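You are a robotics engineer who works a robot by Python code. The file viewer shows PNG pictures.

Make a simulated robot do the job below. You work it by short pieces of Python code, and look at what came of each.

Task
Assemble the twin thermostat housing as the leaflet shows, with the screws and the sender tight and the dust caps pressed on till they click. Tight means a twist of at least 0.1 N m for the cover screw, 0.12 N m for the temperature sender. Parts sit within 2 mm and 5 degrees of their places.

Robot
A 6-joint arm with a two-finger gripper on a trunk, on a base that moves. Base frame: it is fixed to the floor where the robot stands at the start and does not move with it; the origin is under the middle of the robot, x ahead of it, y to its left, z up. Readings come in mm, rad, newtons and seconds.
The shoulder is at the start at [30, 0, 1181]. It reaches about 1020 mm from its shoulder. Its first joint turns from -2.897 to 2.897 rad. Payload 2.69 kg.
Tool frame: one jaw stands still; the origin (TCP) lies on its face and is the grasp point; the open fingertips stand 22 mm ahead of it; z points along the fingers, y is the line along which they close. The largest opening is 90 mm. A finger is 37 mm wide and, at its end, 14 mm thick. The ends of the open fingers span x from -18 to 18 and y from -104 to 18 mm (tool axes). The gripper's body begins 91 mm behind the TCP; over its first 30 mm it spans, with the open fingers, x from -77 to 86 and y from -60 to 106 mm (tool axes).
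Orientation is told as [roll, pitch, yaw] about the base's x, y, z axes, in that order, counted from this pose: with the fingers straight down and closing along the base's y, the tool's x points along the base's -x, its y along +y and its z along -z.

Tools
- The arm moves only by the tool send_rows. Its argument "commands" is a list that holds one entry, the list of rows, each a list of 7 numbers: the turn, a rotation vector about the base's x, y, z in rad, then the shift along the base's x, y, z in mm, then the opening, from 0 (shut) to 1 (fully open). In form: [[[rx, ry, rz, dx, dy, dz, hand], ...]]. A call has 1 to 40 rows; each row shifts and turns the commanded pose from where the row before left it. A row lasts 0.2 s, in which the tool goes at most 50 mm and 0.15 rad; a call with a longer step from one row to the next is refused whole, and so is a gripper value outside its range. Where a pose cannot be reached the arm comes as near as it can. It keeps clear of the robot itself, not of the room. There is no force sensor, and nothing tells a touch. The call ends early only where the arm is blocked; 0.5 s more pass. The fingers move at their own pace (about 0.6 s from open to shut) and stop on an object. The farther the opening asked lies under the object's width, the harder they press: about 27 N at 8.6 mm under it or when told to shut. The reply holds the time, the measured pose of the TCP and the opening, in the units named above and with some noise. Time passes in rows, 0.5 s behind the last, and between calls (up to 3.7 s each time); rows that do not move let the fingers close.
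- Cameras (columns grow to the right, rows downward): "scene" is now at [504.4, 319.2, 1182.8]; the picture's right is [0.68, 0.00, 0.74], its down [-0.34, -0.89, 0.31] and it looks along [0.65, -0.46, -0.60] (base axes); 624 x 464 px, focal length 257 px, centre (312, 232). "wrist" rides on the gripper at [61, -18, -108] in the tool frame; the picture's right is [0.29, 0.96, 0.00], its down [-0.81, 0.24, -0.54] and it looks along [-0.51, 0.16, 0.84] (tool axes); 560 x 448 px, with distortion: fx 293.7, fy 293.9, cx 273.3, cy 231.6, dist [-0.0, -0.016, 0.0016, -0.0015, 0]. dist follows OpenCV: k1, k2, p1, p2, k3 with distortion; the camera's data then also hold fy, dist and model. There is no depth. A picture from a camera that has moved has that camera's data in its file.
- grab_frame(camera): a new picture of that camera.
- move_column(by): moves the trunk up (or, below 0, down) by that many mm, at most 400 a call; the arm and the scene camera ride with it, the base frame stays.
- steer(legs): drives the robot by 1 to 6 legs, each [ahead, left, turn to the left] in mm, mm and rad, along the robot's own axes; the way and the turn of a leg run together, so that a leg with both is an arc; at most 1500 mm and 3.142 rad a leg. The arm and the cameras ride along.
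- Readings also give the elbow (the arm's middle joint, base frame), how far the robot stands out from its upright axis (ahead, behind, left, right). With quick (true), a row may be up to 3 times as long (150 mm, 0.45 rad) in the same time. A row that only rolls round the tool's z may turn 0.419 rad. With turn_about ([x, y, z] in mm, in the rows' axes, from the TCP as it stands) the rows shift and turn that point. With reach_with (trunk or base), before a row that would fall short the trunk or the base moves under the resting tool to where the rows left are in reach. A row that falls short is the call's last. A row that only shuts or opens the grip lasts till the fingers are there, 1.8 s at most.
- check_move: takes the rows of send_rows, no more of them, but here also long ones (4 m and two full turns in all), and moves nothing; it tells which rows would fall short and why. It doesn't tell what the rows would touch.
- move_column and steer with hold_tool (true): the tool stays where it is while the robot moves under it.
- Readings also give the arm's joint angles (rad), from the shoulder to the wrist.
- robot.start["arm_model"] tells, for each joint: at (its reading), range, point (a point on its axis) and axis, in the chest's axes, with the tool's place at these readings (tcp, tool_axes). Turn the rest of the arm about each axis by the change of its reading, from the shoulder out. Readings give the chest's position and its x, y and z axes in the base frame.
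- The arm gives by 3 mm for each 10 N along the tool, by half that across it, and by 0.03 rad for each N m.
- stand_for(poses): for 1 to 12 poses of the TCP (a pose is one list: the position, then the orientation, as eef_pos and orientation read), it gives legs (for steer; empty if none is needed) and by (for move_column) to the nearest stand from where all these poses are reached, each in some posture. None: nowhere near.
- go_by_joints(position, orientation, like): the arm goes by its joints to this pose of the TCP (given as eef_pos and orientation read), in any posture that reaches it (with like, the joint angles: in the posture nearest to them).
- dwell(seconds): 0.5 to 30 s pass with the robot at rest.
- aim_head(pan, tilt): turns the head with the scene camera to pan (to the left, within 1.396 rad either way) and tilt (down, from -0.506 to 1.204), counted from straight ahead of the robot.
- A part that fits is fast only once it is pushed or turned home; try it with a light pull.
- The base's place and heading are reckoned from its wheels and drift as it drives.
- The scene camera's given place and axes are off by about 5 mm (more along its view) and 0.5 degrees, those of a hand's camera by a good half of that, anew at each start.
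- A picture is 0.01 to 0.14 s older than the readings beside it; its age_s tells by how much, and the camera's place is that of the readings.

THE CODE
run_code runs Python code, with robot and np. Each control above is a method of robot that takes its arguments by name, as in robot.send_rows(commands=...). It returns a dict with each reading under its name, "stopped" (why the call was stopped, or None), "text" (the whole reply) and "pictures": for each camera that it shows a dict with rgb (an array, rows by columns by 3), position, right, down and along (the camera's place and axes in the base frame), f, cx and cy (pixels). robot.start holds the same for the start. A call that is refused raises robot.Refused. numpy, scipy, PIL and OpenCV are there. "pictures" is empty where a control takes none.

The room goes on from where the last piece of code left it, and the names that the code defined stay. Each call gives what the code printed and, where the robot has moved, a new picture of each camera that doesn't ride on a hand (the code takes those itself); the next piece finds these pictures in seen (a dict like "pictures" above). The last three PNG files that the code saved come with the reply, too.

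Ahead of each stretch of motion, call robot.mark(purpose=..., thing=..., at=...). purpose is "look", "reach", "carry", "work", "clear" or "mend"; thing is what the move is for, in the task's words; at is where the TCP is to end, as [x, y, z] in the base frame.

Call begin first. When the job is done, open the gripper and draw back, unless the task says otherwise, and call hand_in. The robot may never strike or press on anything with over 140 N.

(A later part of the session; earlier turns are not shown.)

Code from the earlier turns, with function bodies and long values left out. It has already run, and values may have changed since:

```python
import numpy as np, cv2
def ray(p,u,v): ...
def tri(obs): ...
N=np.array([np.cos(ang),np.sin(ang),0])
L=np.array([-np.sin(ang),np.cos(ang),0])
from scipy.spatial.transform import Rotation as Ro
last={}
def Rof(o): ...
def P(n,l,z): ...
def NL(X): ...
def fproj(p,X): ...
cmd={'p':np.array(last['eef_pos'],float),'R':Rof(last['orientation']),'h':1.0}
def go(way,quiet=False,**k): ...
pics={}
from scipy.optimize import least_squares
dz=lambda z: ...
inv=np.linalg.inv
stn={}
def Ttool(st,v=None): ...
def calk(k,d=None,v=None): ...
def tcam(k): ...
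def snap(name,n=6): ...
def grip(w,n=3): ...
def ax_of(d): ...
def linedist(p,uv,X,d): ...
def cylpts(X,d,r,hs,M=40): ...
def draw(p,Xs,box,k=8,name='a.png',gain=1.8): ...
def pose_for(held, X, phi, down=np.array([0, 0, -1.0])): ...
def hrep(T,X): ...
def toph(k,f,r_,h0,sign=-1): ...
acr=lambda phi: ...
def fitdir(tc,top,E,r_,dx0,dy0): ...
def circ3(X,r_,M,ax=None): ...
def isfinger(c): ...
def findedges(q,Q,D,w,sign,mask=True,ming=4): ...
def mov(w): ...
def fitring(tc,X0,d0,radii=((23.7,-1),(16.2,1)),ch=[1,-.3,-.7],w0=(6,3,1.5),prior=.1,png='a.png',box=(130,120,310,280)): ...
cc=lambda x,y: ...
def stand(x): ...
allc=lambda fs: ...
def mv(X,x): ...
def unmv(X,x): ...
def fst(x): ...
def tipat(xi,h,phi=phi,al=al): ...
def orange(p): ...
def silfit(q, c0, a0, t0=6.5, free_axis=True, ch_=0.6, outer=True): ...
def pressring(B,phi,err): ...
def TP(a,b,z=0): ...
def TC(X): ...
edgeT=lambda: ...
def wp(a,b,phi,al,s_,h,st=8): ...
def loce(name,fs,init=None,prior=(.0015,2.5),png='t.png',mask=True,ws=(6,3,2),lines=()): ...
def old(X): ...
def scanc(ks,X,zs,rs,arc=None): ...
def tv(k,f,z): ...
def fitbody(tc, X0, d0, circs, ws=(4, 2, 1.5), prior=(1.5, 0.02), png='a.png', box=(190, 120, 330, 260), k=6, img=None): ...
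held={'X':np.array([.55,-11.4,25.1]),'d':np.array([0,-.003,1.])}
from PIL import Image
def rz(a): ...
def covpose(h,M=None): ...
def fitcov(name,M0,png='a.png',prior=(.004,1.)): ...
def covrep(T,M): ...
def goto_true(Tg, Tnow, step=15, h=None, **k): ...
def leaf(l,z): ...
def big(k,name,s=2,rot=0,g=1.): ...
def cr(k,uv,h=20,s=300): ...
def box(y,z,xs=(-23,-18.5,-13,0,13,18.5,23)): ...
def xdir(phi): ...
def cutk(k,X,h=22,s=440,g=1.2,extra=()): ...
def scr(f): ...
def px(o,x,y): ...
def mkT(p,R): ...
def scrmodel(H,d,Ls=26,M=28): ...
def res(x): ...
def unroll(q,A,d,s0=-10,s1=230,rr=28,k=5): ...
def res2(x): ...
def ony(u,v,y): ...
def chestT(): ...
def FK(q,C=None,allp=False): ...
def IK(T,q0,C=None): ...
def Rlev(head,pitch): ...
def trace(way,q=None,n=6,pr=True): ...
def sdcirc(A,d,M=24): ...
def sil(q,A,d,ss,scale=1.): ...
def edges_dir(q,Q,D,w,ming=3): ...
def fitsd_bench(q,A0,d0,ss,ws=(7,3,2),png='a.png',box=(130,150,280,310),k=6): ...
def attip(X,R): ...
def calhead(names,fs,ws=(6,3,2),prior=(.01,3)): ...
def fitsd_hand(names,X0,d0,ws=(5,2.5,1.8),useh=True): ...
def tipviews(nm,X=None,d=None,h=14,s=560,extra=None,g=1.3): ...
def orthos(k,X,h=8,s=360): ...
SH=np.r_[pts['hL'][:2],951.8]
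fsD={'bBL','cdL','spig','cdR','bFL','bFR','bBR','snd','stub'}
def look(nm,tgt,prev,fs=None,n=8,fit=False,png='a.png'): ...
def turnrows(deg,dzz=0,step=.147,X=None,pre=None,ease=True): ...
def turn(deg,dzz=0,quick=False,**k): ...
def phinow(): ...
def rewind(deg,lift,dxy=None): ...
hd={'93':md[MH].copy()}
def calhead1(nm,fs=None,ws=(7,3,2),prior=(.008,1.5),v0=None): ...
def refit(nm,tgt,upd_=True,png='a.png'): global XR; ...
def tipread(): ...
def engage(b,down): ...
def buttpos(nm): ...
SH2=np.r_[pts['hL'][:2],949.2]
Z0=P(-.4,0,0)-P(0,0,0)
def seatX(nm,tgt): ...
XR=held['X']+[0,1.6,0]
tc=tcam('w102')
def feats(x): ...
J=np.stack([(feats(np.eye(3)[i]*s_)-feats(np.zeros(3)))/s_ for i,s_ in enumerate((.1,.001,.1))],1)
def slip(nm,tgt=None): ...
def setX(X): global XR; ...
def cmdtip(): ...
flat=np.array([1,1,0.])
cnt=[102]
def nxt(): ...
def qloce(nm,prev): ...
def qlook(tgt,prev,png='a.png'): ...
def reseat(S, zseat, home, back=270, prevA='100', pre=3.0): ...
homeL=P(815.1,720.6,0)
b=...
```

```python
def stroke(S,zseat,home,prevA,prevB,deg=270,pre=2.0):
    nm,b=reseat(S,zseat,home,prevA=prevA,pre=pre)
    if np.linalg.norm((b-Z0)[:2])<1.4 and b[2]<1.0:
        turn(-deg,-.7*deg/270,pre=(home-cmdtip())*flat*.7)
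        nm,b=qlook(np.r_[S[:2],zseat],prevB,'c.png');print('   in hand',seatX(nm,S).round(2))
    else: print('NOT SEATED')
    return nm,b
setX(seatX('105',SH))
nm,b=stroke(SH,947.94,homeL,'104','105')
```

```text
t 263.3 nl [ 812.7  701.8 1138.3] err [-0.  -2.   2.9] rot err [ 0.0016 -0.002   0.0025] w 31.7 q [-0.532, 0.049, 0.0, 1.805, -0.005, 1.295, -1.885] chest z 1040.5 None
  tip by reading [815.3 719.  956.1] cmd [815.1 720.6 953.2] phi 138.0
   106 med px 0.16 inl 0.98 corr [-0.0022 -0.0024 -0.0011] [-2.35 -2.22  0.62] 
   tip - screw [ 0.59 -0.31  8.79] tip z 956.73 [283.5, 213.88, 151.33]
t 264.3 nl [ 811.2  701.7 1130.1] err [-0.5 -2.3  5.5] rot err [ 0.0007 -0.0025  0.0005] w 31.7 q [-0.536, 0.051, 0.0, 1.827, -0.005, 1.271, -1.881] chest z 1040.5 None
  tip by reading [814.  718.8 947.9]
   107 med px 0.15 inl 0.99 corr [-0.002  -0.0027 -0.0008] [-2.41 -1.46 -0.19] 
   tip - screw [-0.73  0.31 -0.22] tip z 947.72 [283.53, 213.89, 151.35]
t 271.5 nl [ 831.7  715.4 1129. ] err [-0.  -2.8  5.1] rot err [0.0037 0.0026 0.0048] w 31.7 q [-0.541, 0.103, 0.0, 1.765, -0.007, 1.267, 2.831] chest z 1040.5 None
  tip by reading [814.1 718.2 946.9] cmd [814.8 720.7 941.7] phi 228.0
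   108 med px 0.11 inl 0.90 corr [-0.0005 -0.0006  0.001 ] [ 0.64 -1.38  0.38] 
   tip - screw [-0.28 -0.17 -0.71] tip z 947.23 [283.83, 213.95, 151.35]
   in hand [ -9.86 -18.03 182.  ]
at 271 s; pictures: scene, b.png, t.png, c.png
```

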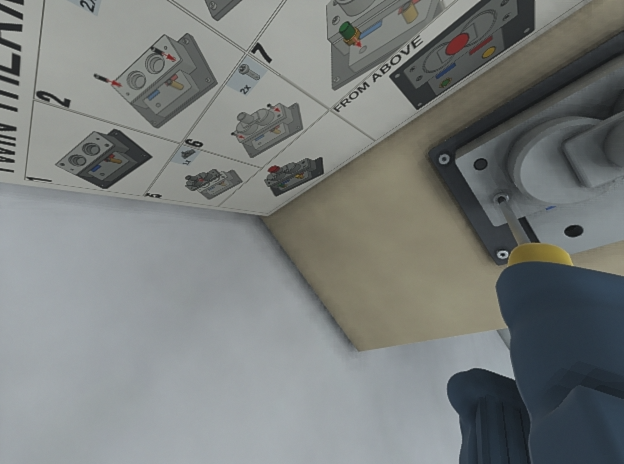

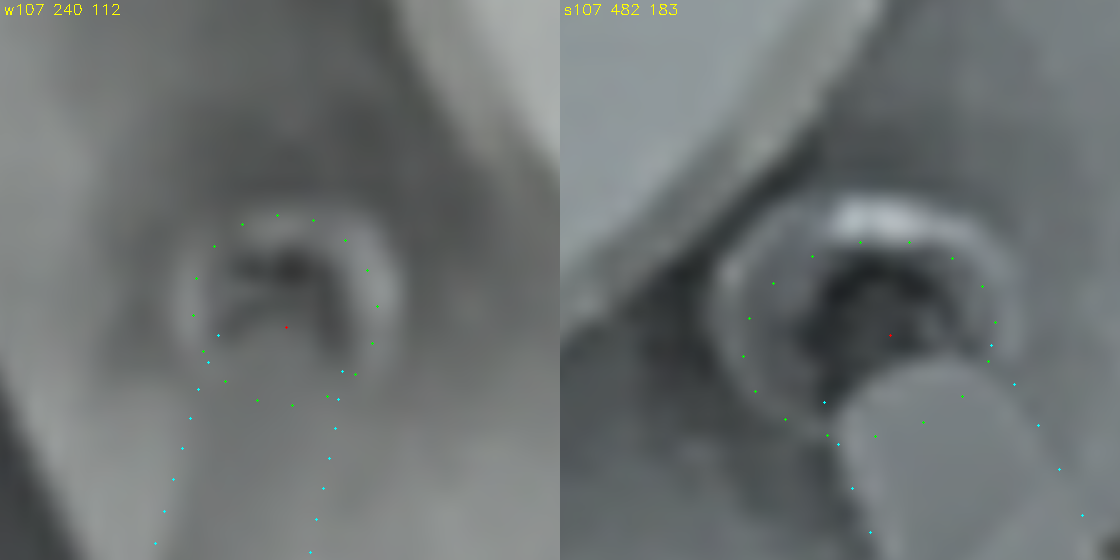

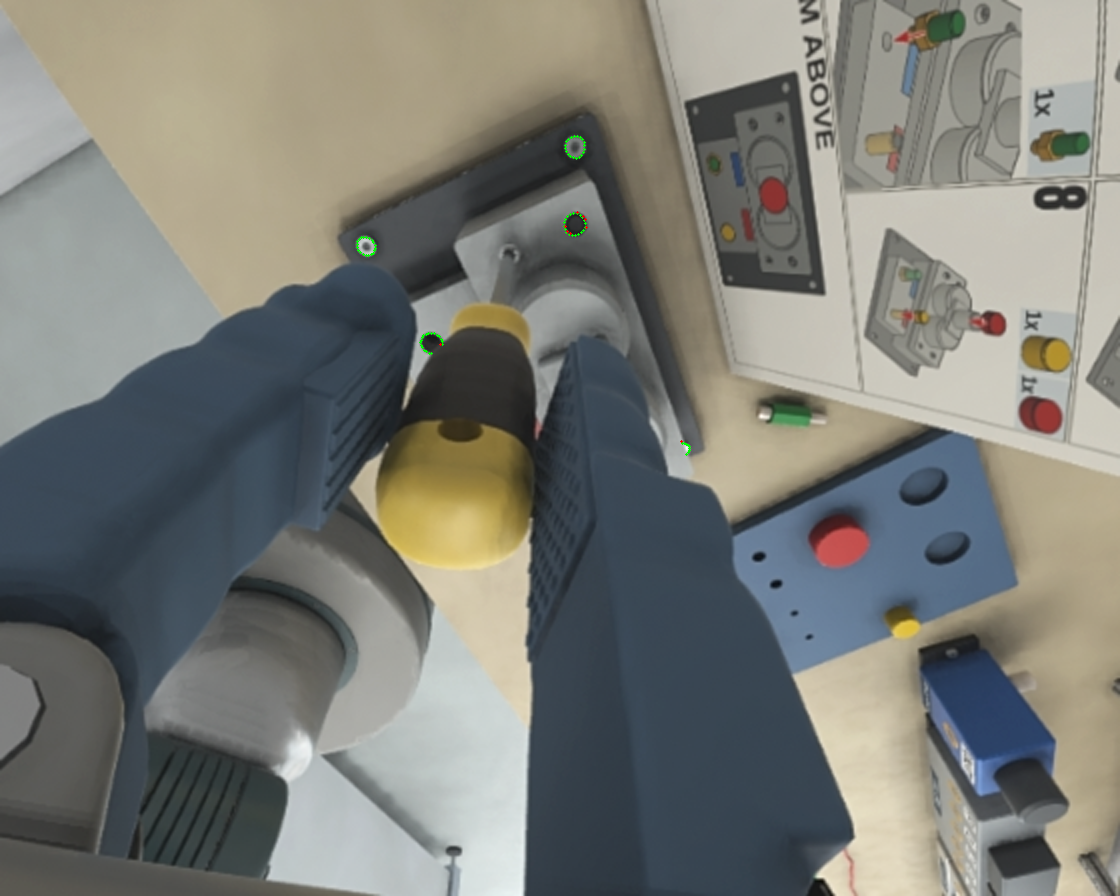

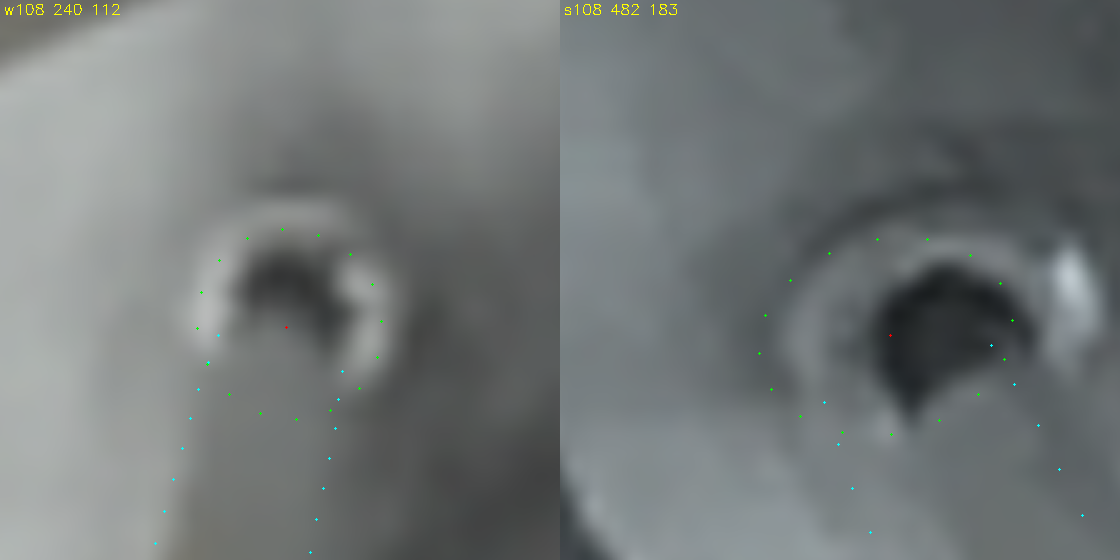

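```python
def holepos(nm):
    g=pics['w'+nm]['rgb'].astype(float);y=(g[...,0]+g[...,1]-2*g[...,2])[213:221,212:250]
    ref=np.percentile(y,85,axis=1)[:,None];w=np.clip(1-y/ref-.25,0,None)[1:4];u=np.arange(212,250)
    return round(float((w*u).sum()/w.sum()),2)
print([holepos(n_) for n_ in ('93','95','97','99','102','105','107','108')])
def yawerr(): return Ro.from_matrix(Rof(last['orientation'])@cmd['R'].T).as_rotvec()[2]
def reseat(S,zseat,home,back=270,prevA='107',pre=4.0):
    c=cmdtip();rewind(back,zseat+4.2-c[2],dxy=(home-c)*flat)
    tgt=np.r_[S[:2],zseat];nm,b=qlook(tgt,prevA,'a.png')
    engage(b*np.array([.9,.9,1]),cmdtip()[2]-(zseat-pre))
    nm,b=qlook(tgt,nm,'b.png');return nm,b
def segs(S,zseat,home,degs,prev):
    h0=holepos(str(cnt[0]))
    for i,dg in enumerate(degs):
        turn(-dg,-.7*dg/270,pre=(home-cmdtip())*flat*.7)
        nm,b=qlook(np.r_[S[:2],zseat],prev,'c.png');print('   in hand',seatX(nm,S).round(2),'hole',holepos(nm),'yaw err %.4f'%yawerr())
        if yawerr()>.014 or last['width']>33.3 or abs(holepos(nm)-h0)>.8 or b[2]>1.0: print('RESISTANCE');break
    return nm,b
setX(seatX('108',SH))
nm,b=reseat(SH,947.23,homeL)
if np.linalg.norm((b-Z0)[:2])<1.4 and b[2]<1.0: nm,b=segs(SH,947.23,homeL,(135,135),'108')
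```

```text
[228.94, 228.98, 229.09, 229.21, 229.49, 229.5, 230.63, 229.75]
t 276.1 nl [ 812.7  702.2 1138.7] err [ 0.1 -1.5  5.1] rot err [0.0046 0.0009 0.0014] w 31.7 q [-0.534, 0.049, 0.0, 1.805, -0.003, 1.293, -1.887] chest z 1040.5 None
  tip by reading [814.8 719.9 956.6] cmd [815.1 720.6 951.4] phi 138.0
   109 med px 0.18 inl 0.99 corr [-0.0032 -0.0041 -0.001 ] [-2.51 -1.9  -0.58] 
   tip - screw [0.26 0.82 8.72] tip z 955.95 [283.58, 213.93, 151.35]
t 277.3 nl [ 812.2  700.4 1128.8] err [ 0.3 -2.5  3.4] rot err [ 0.0073  0.0001 -0.0006] w 31.7 q [-0.531, 0.051, 0.0, 1.829, -0.002, 1.267, -1.888] chest z 1040.5 None
  tip by reading [814.3 718.7 946.7]
   110 med px 0.21 inl 1.00 corr [-0.0034 -0.0041  0.0001] [-2.58 -1.15  0.37] 
   tip - screw [-0.29  0.31 -0.17] tip z 947.06 [283.59, 213.94, 151.41]
t 281.3 nl [ 804.4  730.6 1127.9] err [-0.4 -3.6  2.8] rot err [-0.0059 -0.0009  0.0007] w 19.8 q [-0.597, 0.07, 0.0, 1.806, 0.005, 1.26, 0.531] chest z 1040.5 None
  tip by reading [815.1 715.8 945.8] cmd [814.9 720.4 942.9] phi 3.0
   111 med px 0.14 inl 0.91 corr [-0.0004 -0.0012 -0.0006] [-0.23  1.45  1.03] 
   tip - screw [ 1.14 -2.34 -0.39] tip z 946.84 [281.11, 208.71, 152.79]
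   in hand [ -8.45 -15.6  182.  ] hole 218.76 yaw err 0.0007
RESISTANCE
at 281 s; pictures: scene, b.png, t.png, c.png
```

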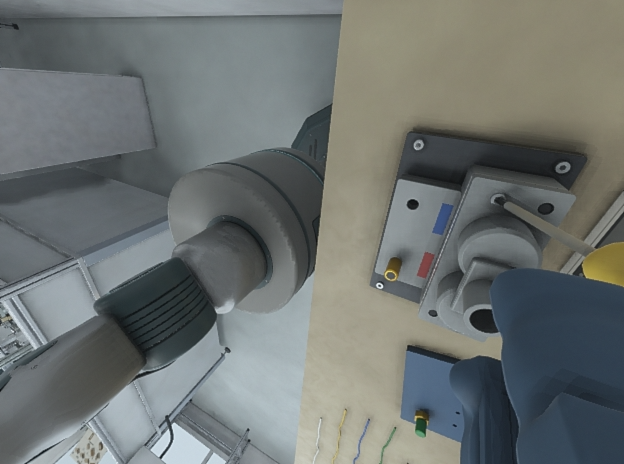

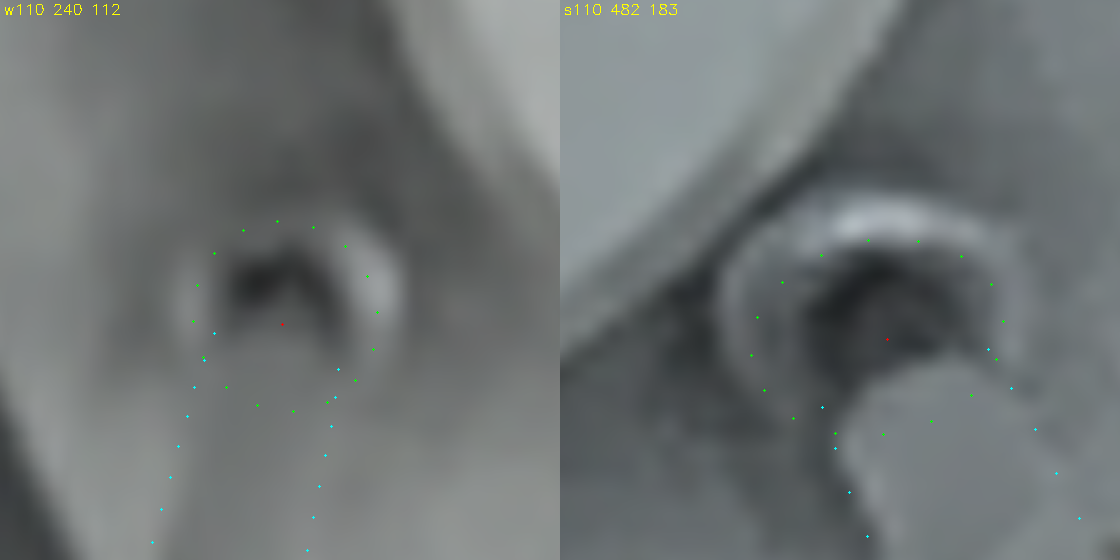

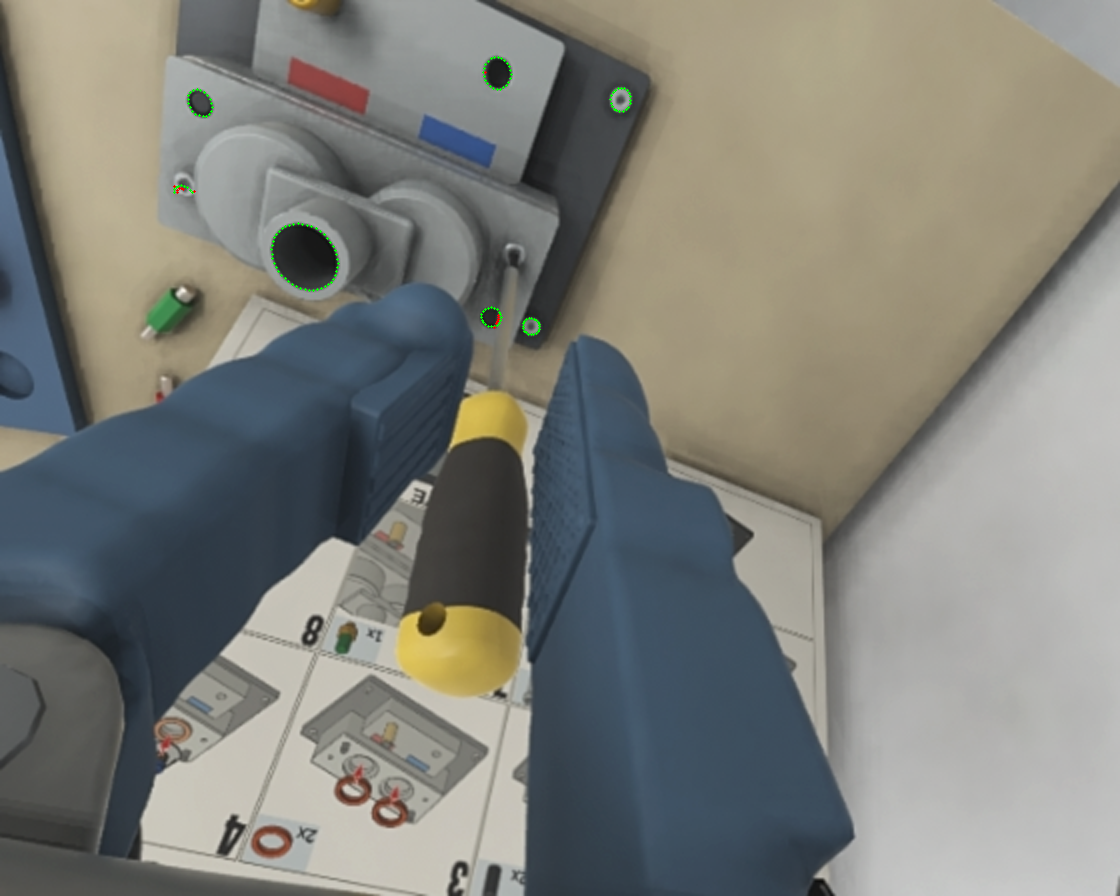

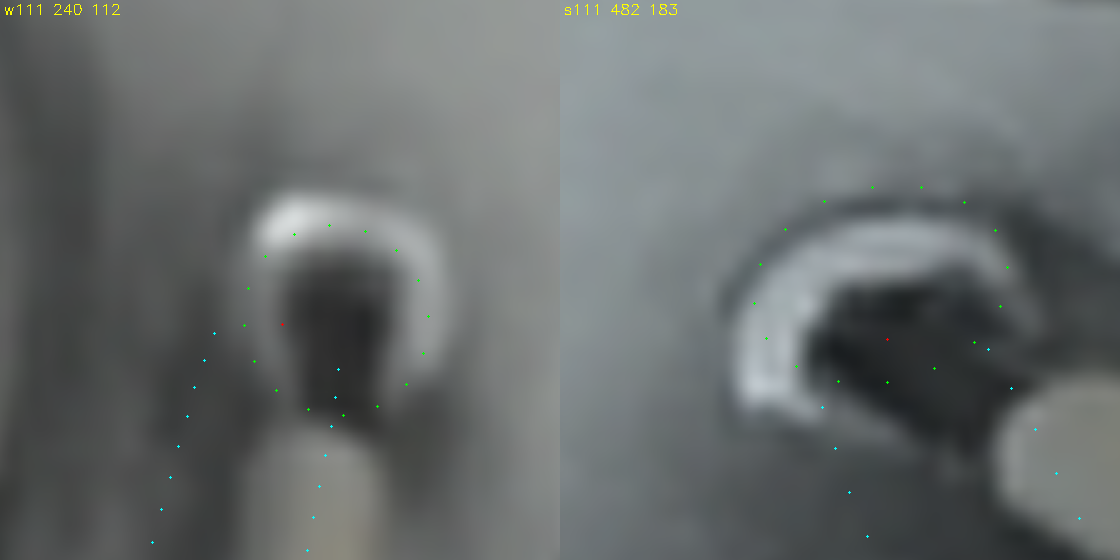

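```python
snap('112',8);cnt[0]=112
T112=loce('112',{'bBL','bFL','snd','spig','cdR','cdL'},init=stn['111'],png=None)
big('w112','a.png');big('s112','b.png',g=1.3)
print(np.abs(pics['w112']['rgb'].astype(float)-pics['w111']['rgb']).mean(),last['time'])
```

```text
loce 112 {'bBL': 20, 'bFL': 20, 'cdL': 20, 'cdR': 20, 'snd': 24, 'spig': 47} med px 0.13 inl 0.95 corr [ 0.0001 -0.0009 -0.0004] [-0.13  1.36  0.92] 
  tcp [ 804.26  731.99 1128.82] vs cmd [-0.49 -2.2   3.74] [-0.0058 -0.0018  0.0002]
1.5763153698979593 281.3
at 281 s; pictures: a.png, b.png
```

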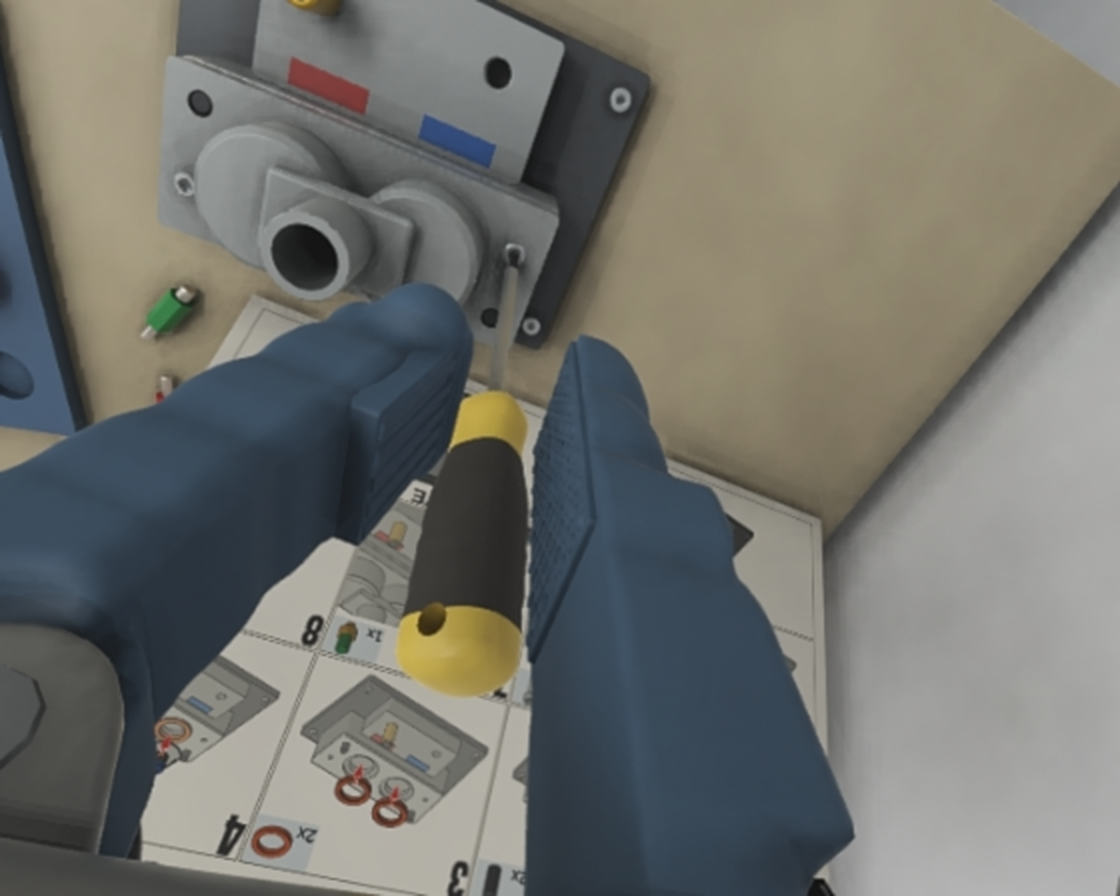

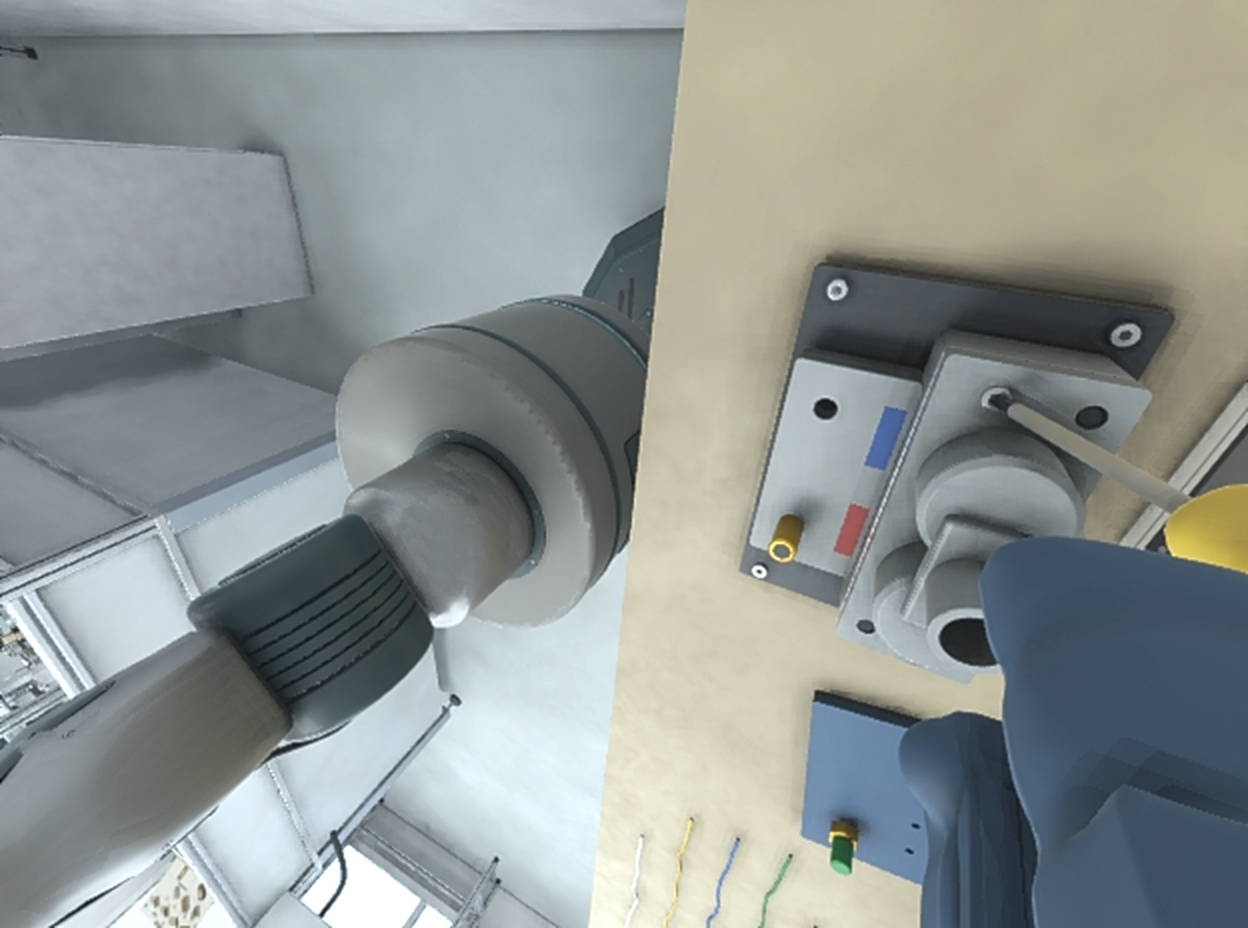

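```python
calhead1('112',{'bBL','bFL','snd','stub','bFR','cdL','cdR'})
qw,qs_=calk('w112'),calk('s112')
A=np.r_[SH[:2],944.5]+Z0
def dirof(t,h): return np.sin(np.radians(t))*(np.cos(np.radians(h))*N+np.sin(np.radians(h))*L)+dz(np.cos(np.radians(t)))
# centre-line picks
pk=[(qw,497/2,388/2),(qw,460/2,650/2),(qw,470/2,520/2),(qs_,1175/2,505/2),(qs_,1015/2,410/2),(qw,510/2,275/2)]
def res(x):
    d=dirof(*x[:2]);B=A+x[2]*N+x[3]*L;r=[]
    for q,u,v in pk:
        o,dd=ray(q,u-.25,v-.25);n_=np.cross(dd,d);r.append((B-o)@n_/np.linalg.norm(n_))
    return np.r_[r,x[2:]*.7]
so=least_squares(res,[25,0,0,0]);x=so.x;print(x.round(2),so.fun.round(2))
Ad=A+x[2]*N+x[3]*L;dd_=dirof(*x[:2])
Image.fromarray(np.vstack([unroll(q,Ad,dd_) for q in (qw,qs_)])).save('a.png')
draw(qw,[np.vstack(sdcirc(Ad,dd_,16))],(160,110,320,360),4,'b.png',1.3)
print('butt',NL(Ad+205*dd_).round(1),'in tool',(inv(T112)@[*(Ad+205*dd_),1])[:3].round(1))
```

```text
head cal [0.0064 0.0033 0.0003] [-1.93 -1.66  8.1 ] med 0.18 ['bFL', 'bFR', 'bBL', 'snd', 'cdL', 'cdR', 'stub']
[18.76 10.95  0.08  0.  ] [ 0.98  0.87 -1.71  0.08  0.05 -0.25  0.06  0.  ]
butt [ 878.4  730.6 1138.6] in tool [-74.   -5.3  -9.8]
at 281 s; pictures: a.png, b.png
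```

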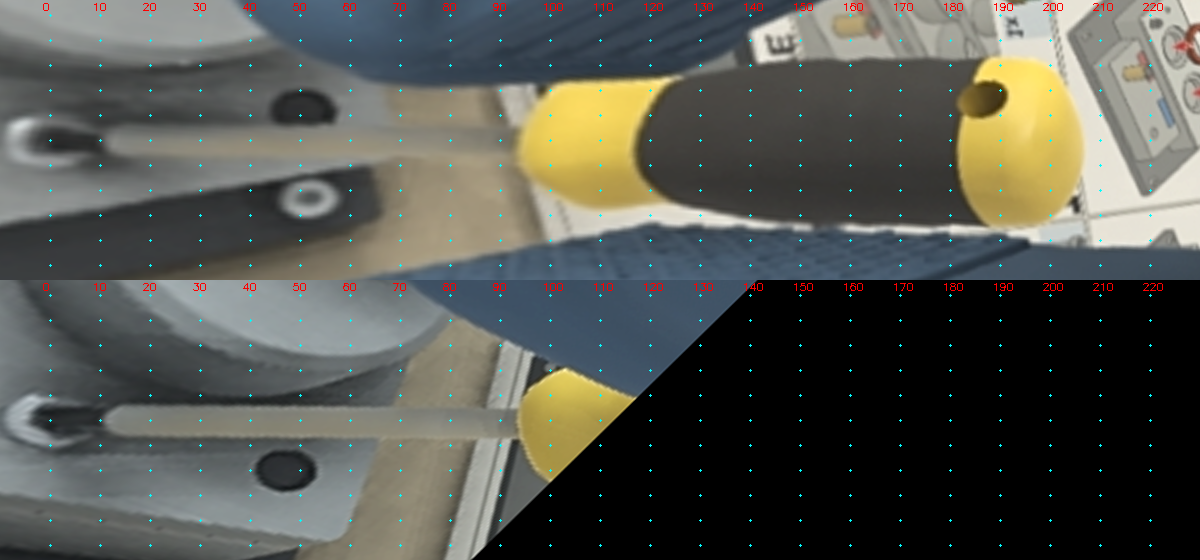

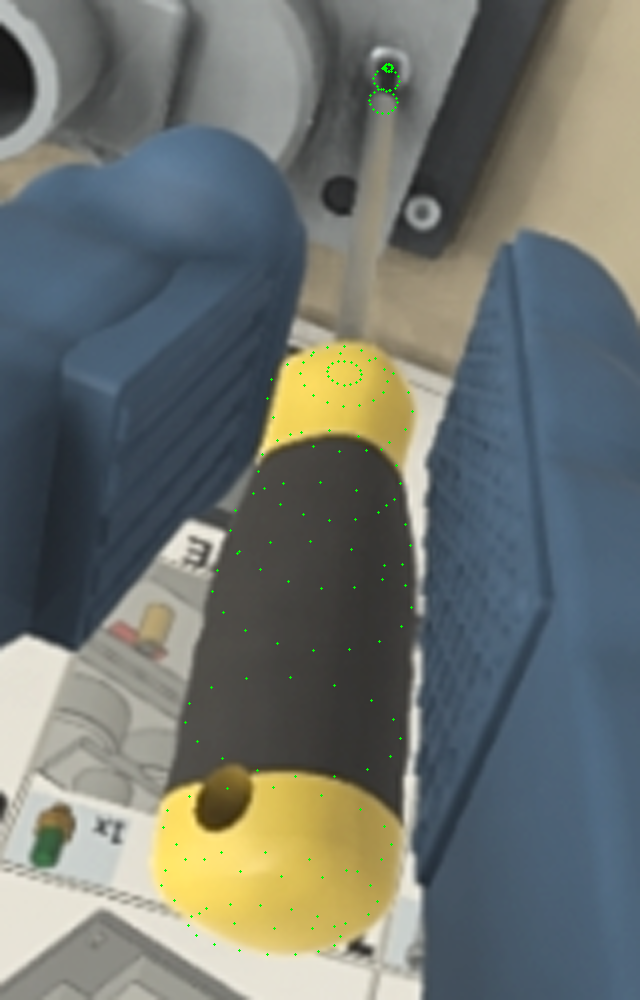

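```python
def holeaz(q,A,d,u,v,r_=15.2):
    o,dd=ray(q,u,v);w=o-A;wp=w-(w@d)*d;dp=dd-(dd@d)*d
    a,b_,c=dp@dp,2*wp@dp,wp@wp-r_**2;t=(-b_-np.sqrt(b_*b_-4*a*c))/(2*a);X=o+t*dd-A
    n_=X-(X@d)*d;return n_/np.linalg.norm(n_),X@d
# silhouettes refine the lean
def mk(x): return Ad,dirof(*x[:2])
ssw=np.r_[np.arange(20,60,3.),np.arange(140,186,2.)];sss=np.arange(18,88,3.)
x=np.r_[x[:2],1.05]
for w in (3,2):
    S=[(q,ss,*edges_dir(q,*sil(q,*mk(x),ss,x[2]),w,2.)) for q,ss in ((qw,ssw),(qs_,sss))]
    f=lambda x:np.concatenate([((fproj(q,sil(q,*mk(x),ss,x[2])[0])-E)*nn).sum(1)[ok] for q,ss,E,nn,ok in S])
    x=least_squares(f,x,loss='cauchy',f_scale=.4).x
print(x.round(3),np.median(np.abs(f(x))));dd_=dirof(*x[:2])
nh,sh_=holeaz(qw,Ad,dd_,160+223/4-.5,110+798/4-.5);print(NL(nh).round(3),sh_,np.degrees(np.arctan2(NL(nh)[1],NL(nh)[0])))
# same measure while it was gripped flat
T=Ttool('110');nh0,s0=holeaz(calk('w110'),(T@[*held['X'],1])[:3],-T[:3,:3]@held['d'],230,215);print((T[:3,:3].T@nh0).round(3),s0)
# leaflet top corners
for nm,ob in (('TL',[('s93',135,359.5),('s98',None,None)]),):pass
X,rs=tri([(calk('s93',hd['93']),135,359),(calk('s98',hd['98']),95,287)]) if False else (None,None)
n0=P(934.3,998.8,884);n1=P(915.4,694.6,884)
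for k,u,v in (('s93',135,359.5),('s89',330,164),('s90',310,159)):
    o,dd=ray(calk(k),u,v);print(k,NL(o).round(),NL(dd).round(3))
TLc,rs=tri([(calk('s93'),135,359.5),(calk('s89'),330,164),(calk('s90'),310,159),(calk('s94'),106,360)]);print('top left',NL(TLc).round(),rs)
```

```text
[19.273 11.237  1.062] 0.16925470101689244
[-0.695 -0.661  0.283] 191.0460539697685 -136.45791582159583
[ 0.996 -0.093 -0.009] 192.73991577768965
s93 [ 885.  650. 1228.] [ 0.499  0.84  -0.212]
s89 [ 606.  862. 1031.] [0.945 0.236 0.228]
s90 [633. 878. 961.] [0.906 0.215 0.365]
top left [1081.  983. 1144.] [array([1.7, 0.8]), array([1. , 1.1]), array([-0.9, -1.1]), array([-2.4, -0.9])]
at 281 s; pictures: none, as the robot has not moved
```

```python
zt=-dd_;xt=Ro.from_rotvec(dd_*np.radians(-5.5)).apply(nh);xt-=zt*(xt@zt);xt/=np.linalg.norm(xt)
Rg=np.stack([xt,np.cross(zt,xt),zt],1)
def gp(s_,y): return Ad+s_*dd_-Rg@np.array([-1.,y,0])
e=P(-.8,-2.6,1.5)-P(0,0,0)
print(NL(gp(250,-25)),NL(gp(178,-25)),NL(Rg[:,0]))
robot.mark(purpose='mend',thing='screwdriver',at=[float(x) for x in gp(178,-19)])
p0=cmd['p'].copy();Rmid=Ro.from_rotvec(Ro.from_matrix(Rg@cmd['R'].T).as_rotvec()*.15).as_matrix()@cmd['R']
way=[(p0+dz(55),Rmid,52/90,28),(gp(252,-25)-e,Rg,None,26),(gp(236,-25)-e,None,None,10)]
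qs=trace([(w[0],Rg if w[1] is None else w[1]) for w in way],n=2)
go(way,astep=.14)
snap('113',6);cnt[0]=113
T113=qloce('113','112');big('w113','a.png')
```

```text
[ 879.5545403   753.71963807 1184.31842538] [ 856.245563    749.08854446 1116.35340092] [-0.753464   -0.58591148  0.29832824]
[ 805.  734. 1153.] [-0.59  0.08  0.    1.73  0.03  1.35  0.48] elbow [ 499.  527. 1442.] wrist [ 812.  731. 1390.]  
[ 805.  734. 1180.] [-0.58  0.09  0.    1.65  0.04  1.44  0.43] elbow [ 502.  528. 1442.] wrist [ 818.  731. 1418.]  
[ 843.  745. 1182.] [-0.53  0.27  0.    1.43  0.09  1.62  0.13] elbow [ 563.  559. 1422.] wrist [ 889.  747. 1416.]  
[ 881.  756. 1185.] [-0.51  0.46  0.    1.15  0.1   1.85 -0.13] elbow [ 628.  591. 1386.] wrist [ 958.  772. 1409.]  
[ 878.  756. 1177.] [-0.51  0.46  0.    1.19  0.1   1.82 -0.13] elbow [ 626.  590. 1388.] wrist [ 955.  771. 1402.]  
[ 876.  755. 1170.] [-0.51  0.45  0.    1.22  0.1   1.8  -0.13] elbow [ 623.  589. 1390.] wrist [ 953.  771. 1394.]  
t 283.5 nl [ 876.   753.1 1174.8] err [ 0.1 -2.4  5.2] rot err [0.0013 0.0005 0.0054] w 51.6 q [-0.511, 0.433, 0.0, 1.222, 0.101, 1.806, -0.134] chest z 1040.2 None
   113 med px 0.09 inl 0.92 corr [-0.0001  0.0003 -0.0001] [-1.79  0.43 -0.84]
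at 284 s; pictures: scene, t.png, a.png
```

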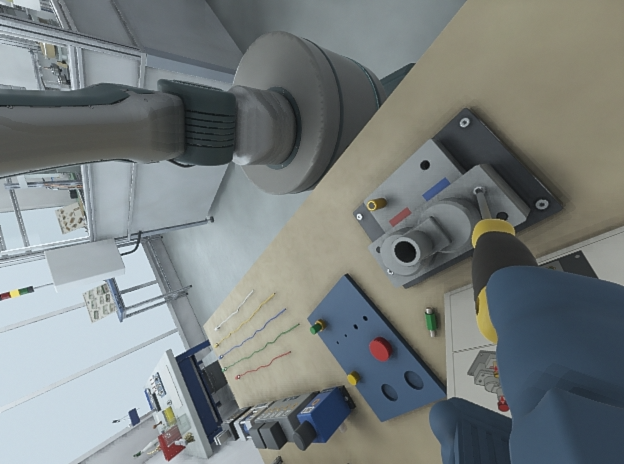

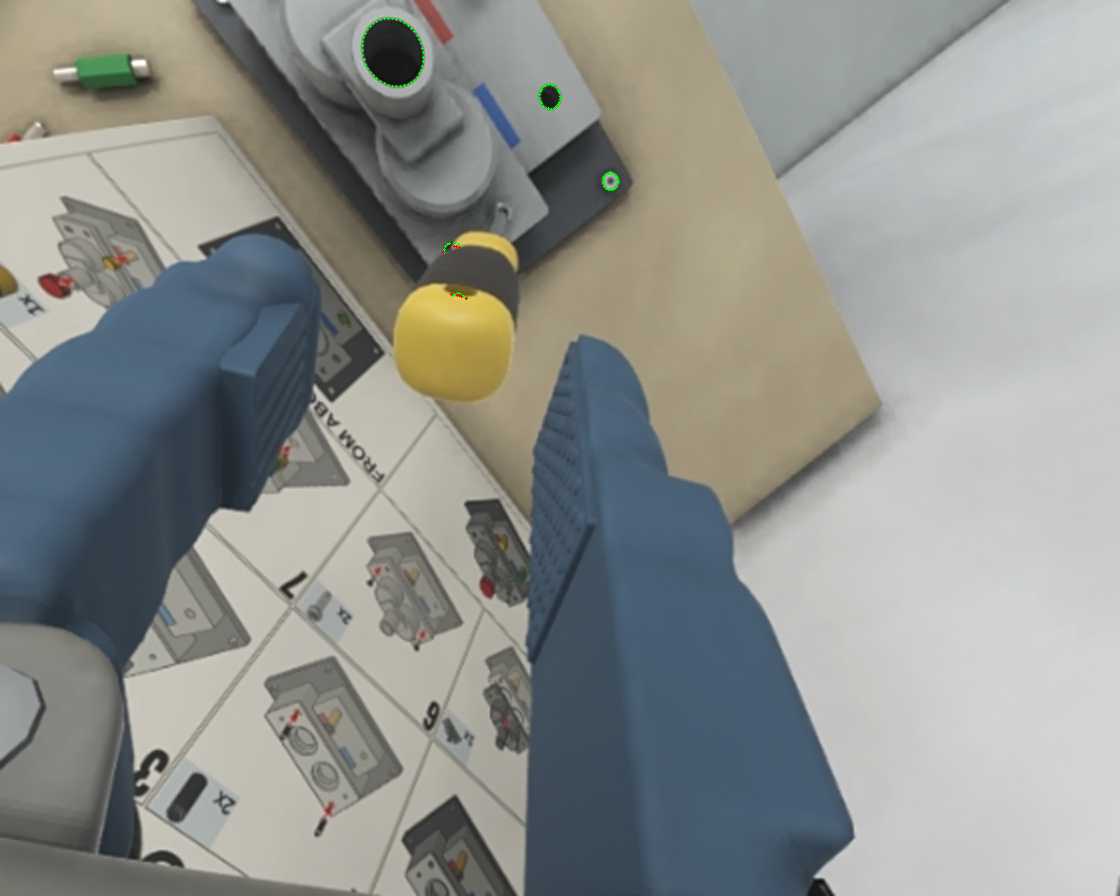

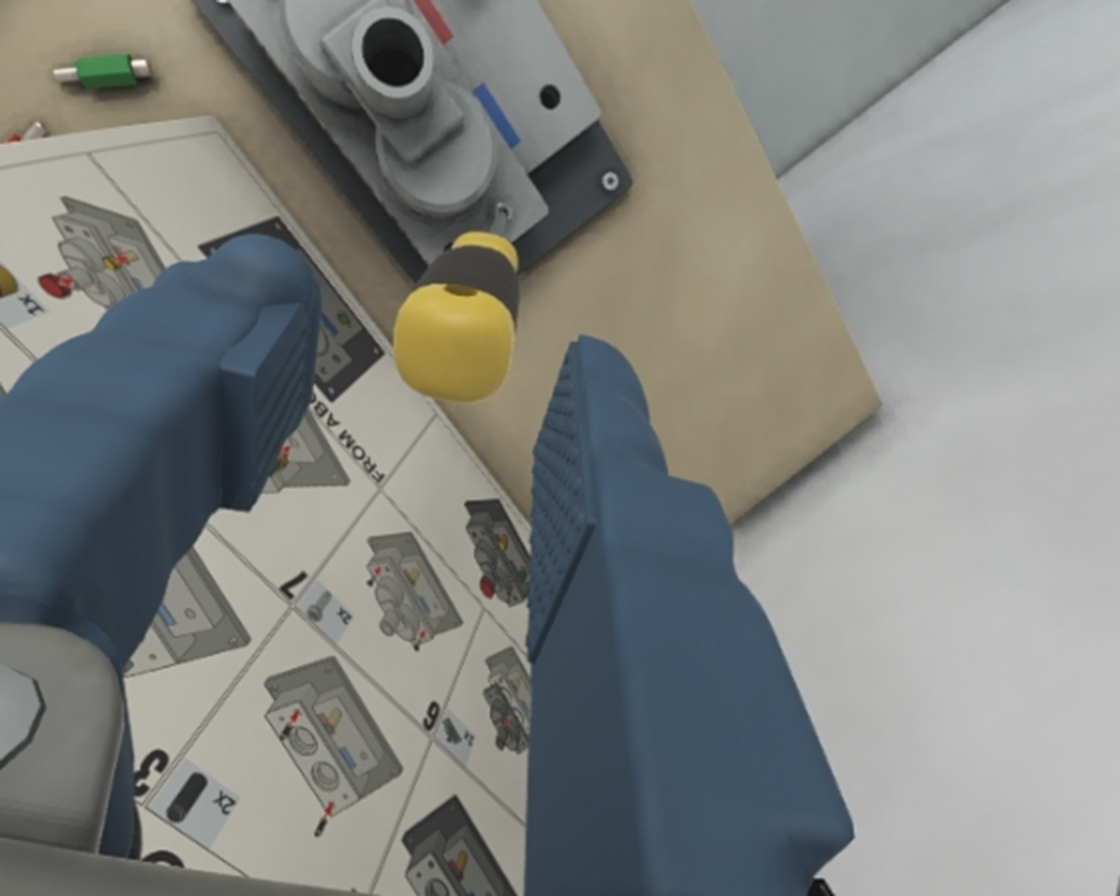

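```python
def fitlean(nm,x0,ssw,sss,fs,A=None,ws=(5,3,2)):
    A=Ad if A is None else A
    calhead1(nm,fs);qw,qs_=calk('w'+nm),calk('s'+nm);x=np.array(x0,float)
    for w in ws:
        S=[(q,ss,*edges_dir(q,*sil(q,A,dirof(*x[:2]),ss,x[2]),w,2.5)) for q,ss in ((qw,ssw),(qs_,sss))]
        f=lambda x:np.concatenate([((fproj(q,sil(q,A,dirof(*x[:2]),ss,x[2])[0])-E)*nn).sum(1)[ok] for q,ss,E,nn,ok in S])
        x=least_squares(f,x,loss='cauchy',f_scale=.4).x
    d=dirof(*x[:2]);Ti=inv(Ttool(nm));print('lean',x.round(2),'med',np.median(np.abs(f(x))).round(2),'tip',(Ti@[*A,1])[:3].round(1),'s178',(Ti@[*(A+178*d),1])[:3].round(1))
    draw(qw,[sil(qw,A,d,ssw,x[2])[0]],(160,90,320,330),4,'a.png',1.3);draw(qs_,[sil(qs_,A,d,sss,x[2])[0]],(420,160,580,400),4,'b.png',1.5)
    return x,d
T113=loce('113',{'spig','snd','bFL'},png=None)
x113,d113=fitlean('113',[19.3,11.2,1.04],np.r_[np.arange(15,50,4.),np.arange(140,188,2.)],np.r_[np.arange(15,75,3.),np.arange(110,150,3.)],{'bBL','bFL','snd','stub','bFR','cdL','spig'})
```

```text
loce 113 {'bFL': 20, 'snd': 24, 'spig': 47} med px 0.08 inl 1.00 corr [-0.0002  0.      0.0001] [-1.81  0.48 -0.63] 
  tcp [ 874.16  753.54 1174.17] vs cmd [-1.66 -1.88  4.56] [0.0012 0.0006 0.0055]
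head cal [0.0072 0.0006 0.0014] [-0.29 -0.71  6.87] med 0.17 ['bFL', 'bFR', 'bBL', 'spig', 'snd', 'cdL', 'stub']
lean [20.31 11.26  1.07] med 0.33 tip [ -2.2 -26.4 238.7] s178 [ -5.  -27.9  60.7]
at 284 s; pictures: a.png, b.png
```

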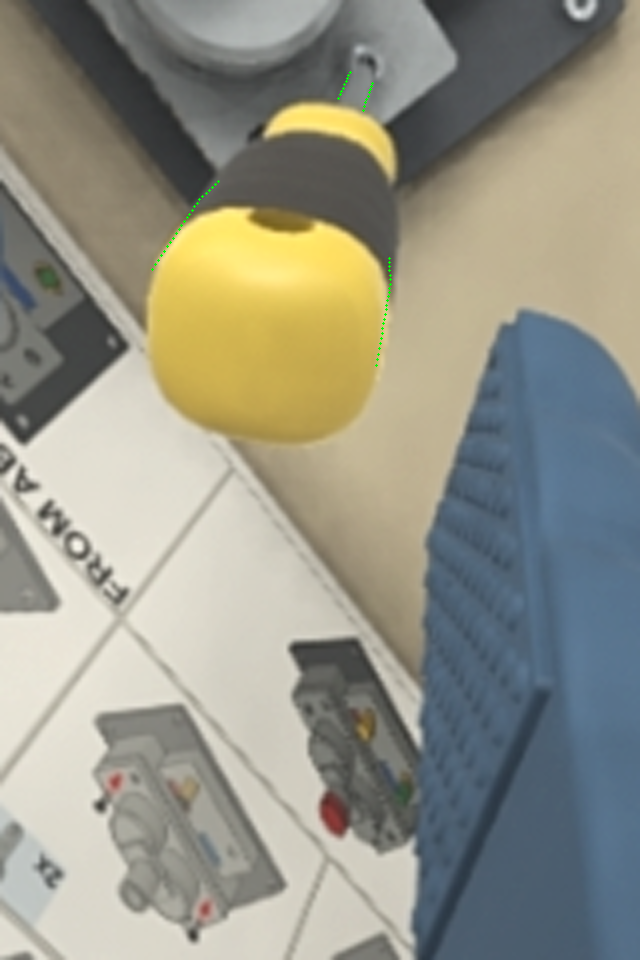

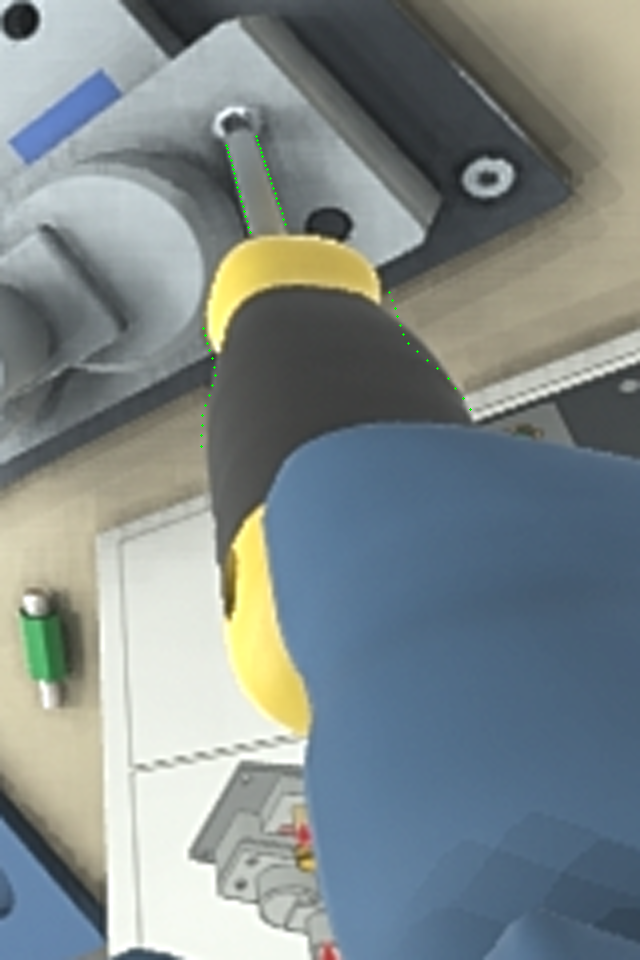

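```python
dn=dirof(20.7,11.3);zt=-dn;xt=Rg[:,0]-zt*(Rg[:,0]@zt);xt/=np.linalg.norm(xt);Rg2=np.stack([xt,np.cross(zt,xt),zt],1)
Rc=Rg2@T113[:3,:3].T@cmd['R'];e=T113[:3,3]-cmd['p']
g2=lambda s_,y:Ad+s_*dn-Rg2@np.array([0,y,0])-e
go([(g2(190,-24.5),Rc,None,18),(g2(178,-21.3),None,None,12)],ease=False)
grip(20,2)
snap('114',8);cnt[0]=114
T114=loce('114',{'spig','snd','bFL'},init=stn['113'],png=None);big('w114','a.png')
```

```text
t 284.9 nl [ 865.1  747.  1113. ] err [ 0.2 -2.5  3.3] rot err [ 0.0012 -0.0019  0.0018] w 51.6 q [-0.508, 0.422, 0.0, 1.407, 0.105, 1.655, -0.147] chest z 1040.1 None
t 285.9 nl [ 866.1  747.6 1113.8] err [ 1.2 -1.9  4.1] rot err [ 0.0024 -0.0026 -0.0035] w 31.8 q [-0.506, 0.422, 0.0, 1.403, 0.106, 1.656, -0.143] chest z 1040.2 None
loce 114 {'bFL': 20, 'snd': 24, 'spig': 34} med px 0.09 inl 1.00 corr [-0.0003 -0.      0.0001] [-2.51 -0.86 -0.13] 
  tcp [ 863.58  746.72 1113.67] vs cmd [-1.34 -2.73  4.01] [ 0.0021 -0.0026 -0.0034]
at 286 s; pictures: scene, a.png
```

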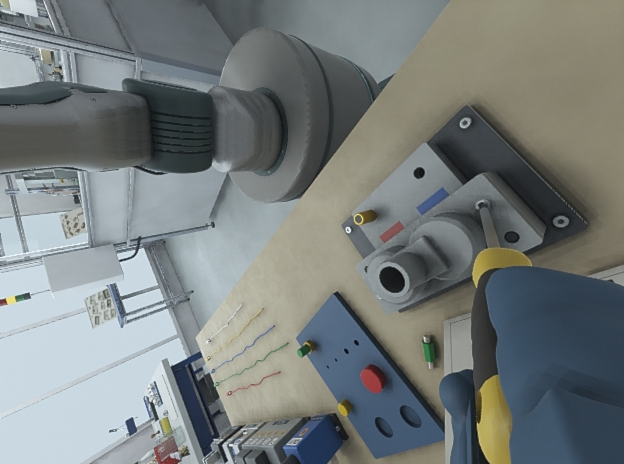

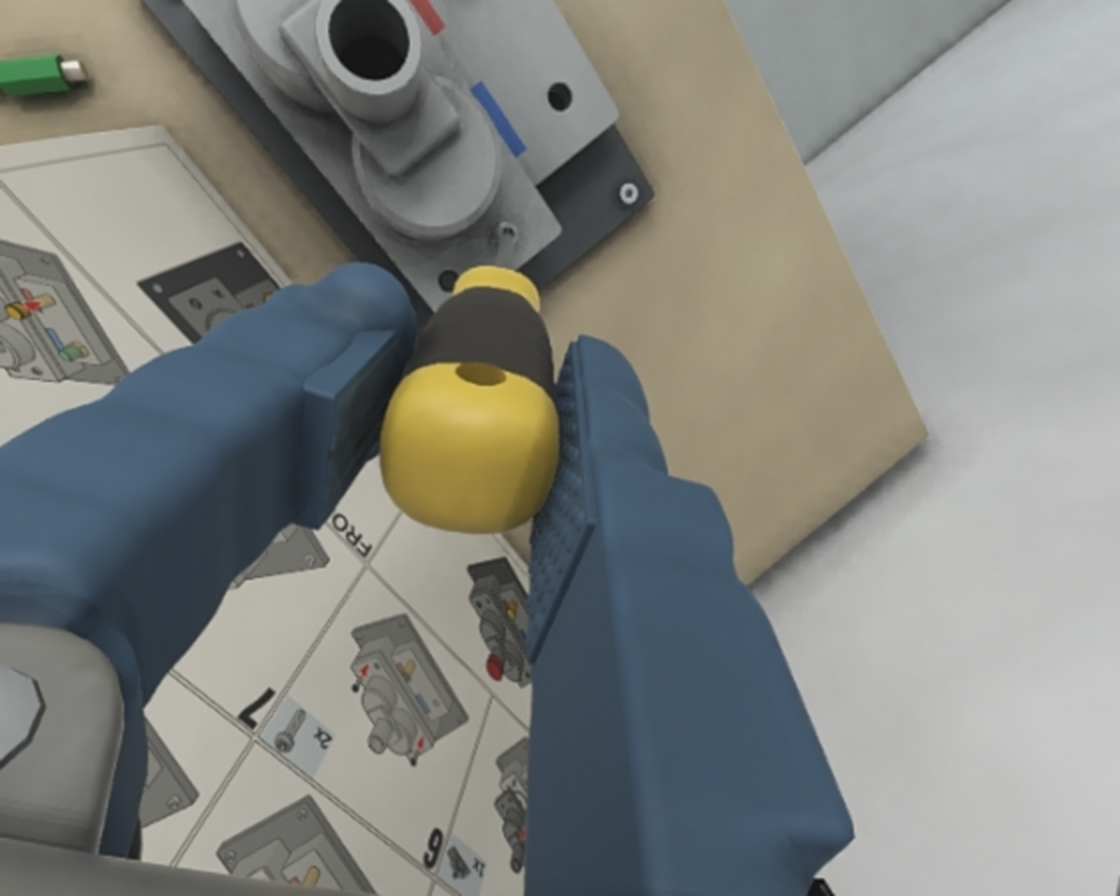

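```python
Xn=(inv(T114)@[*Ad,1])[:3];print(Xn.round(2))
LZ=Xn[2]
def setX(X):
    global XR
    held['X']=np.array(X,float);XR=held['X']+[0,1.6,0]
    d=held['X']-np.array([GX,-18.3,0]);held['d']=d/np.linalg.norm(d)
GX=-.5;setX(Xn);print(held['d'])
def seatX(nm,tgt):
    T=Ttool(nm);tw=(T@[*held['X'],1])[:3];w=np.r_[(tgt+Z0)[:2],tw[2]];X=(inv(T)@[*w,1])[:3];return X+held['d']*(LZ-X[2])
dw=T114[:3,:3]@held['d'];v=np.cross(dw,[0,0,-1.]);rv=v/np.linalg.norm(v)*np.arcsin(np.linalg.norm(v));print(np.degrees(np.linalg.norm(rv)))
c=cmdtip();print(NL(c));way=[]
for t in (.1,.28,.5,.72,.9,1.):
    Rm=Ro.from_rotvec(rv*t).as_matrix()@cmd['R'];way.append((c-dz(3.5*min(1,t*2))+(homeL-c)*flat*t*.5-Rm@XR,Rm,None))
robot.mark(purpose='work',thing='cover screw',at=[float(x) for x in way[-1][0]])
go(way,ease=False);print(tipread(),NL(cmdtip()),phinow())
fsD2={'bFL','spig','snd','stub','bFR','cdR','bBL','cdL'}
nm,b=qlook(np.r_[SH[:2],944.5],'112');print(seatX(nm,SH).round(2))
```

```text
[  0.56 -20.79 177.48]
[ 0.006      -0.01405631  0.9998832 ]
20.507730722309528
[813.91183411 721.41409971 940.90482417]
t 287.5 nl [ 805.4  732.3 1122.2] err [ 0.9 -2.5  7.1] rot err [-0.0089 -0.0077  0.0069] w 31.5 q [-0.599, 0.075, 0.0, 1.82, 0.005, 1.236, -0.056] chest z 1041.4 None
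[817.3356284  717.50297879 944.70461639] [814.50591706 721.00704985 937.40482417] 36.375678428359265
   115 med px 0.15 inl 0.95 corr [ 0.0022 -0.0012 -0.0006] [-1.31  1.08 -0.44] 
   tip - screw [ 3.06 -0.3  -0.27] tip z 944.23 [280.15, 217.47, 151.6]
[  3.15 -18.49 177.48]
at 288 s; pictures: scene, t.png, a.png
```

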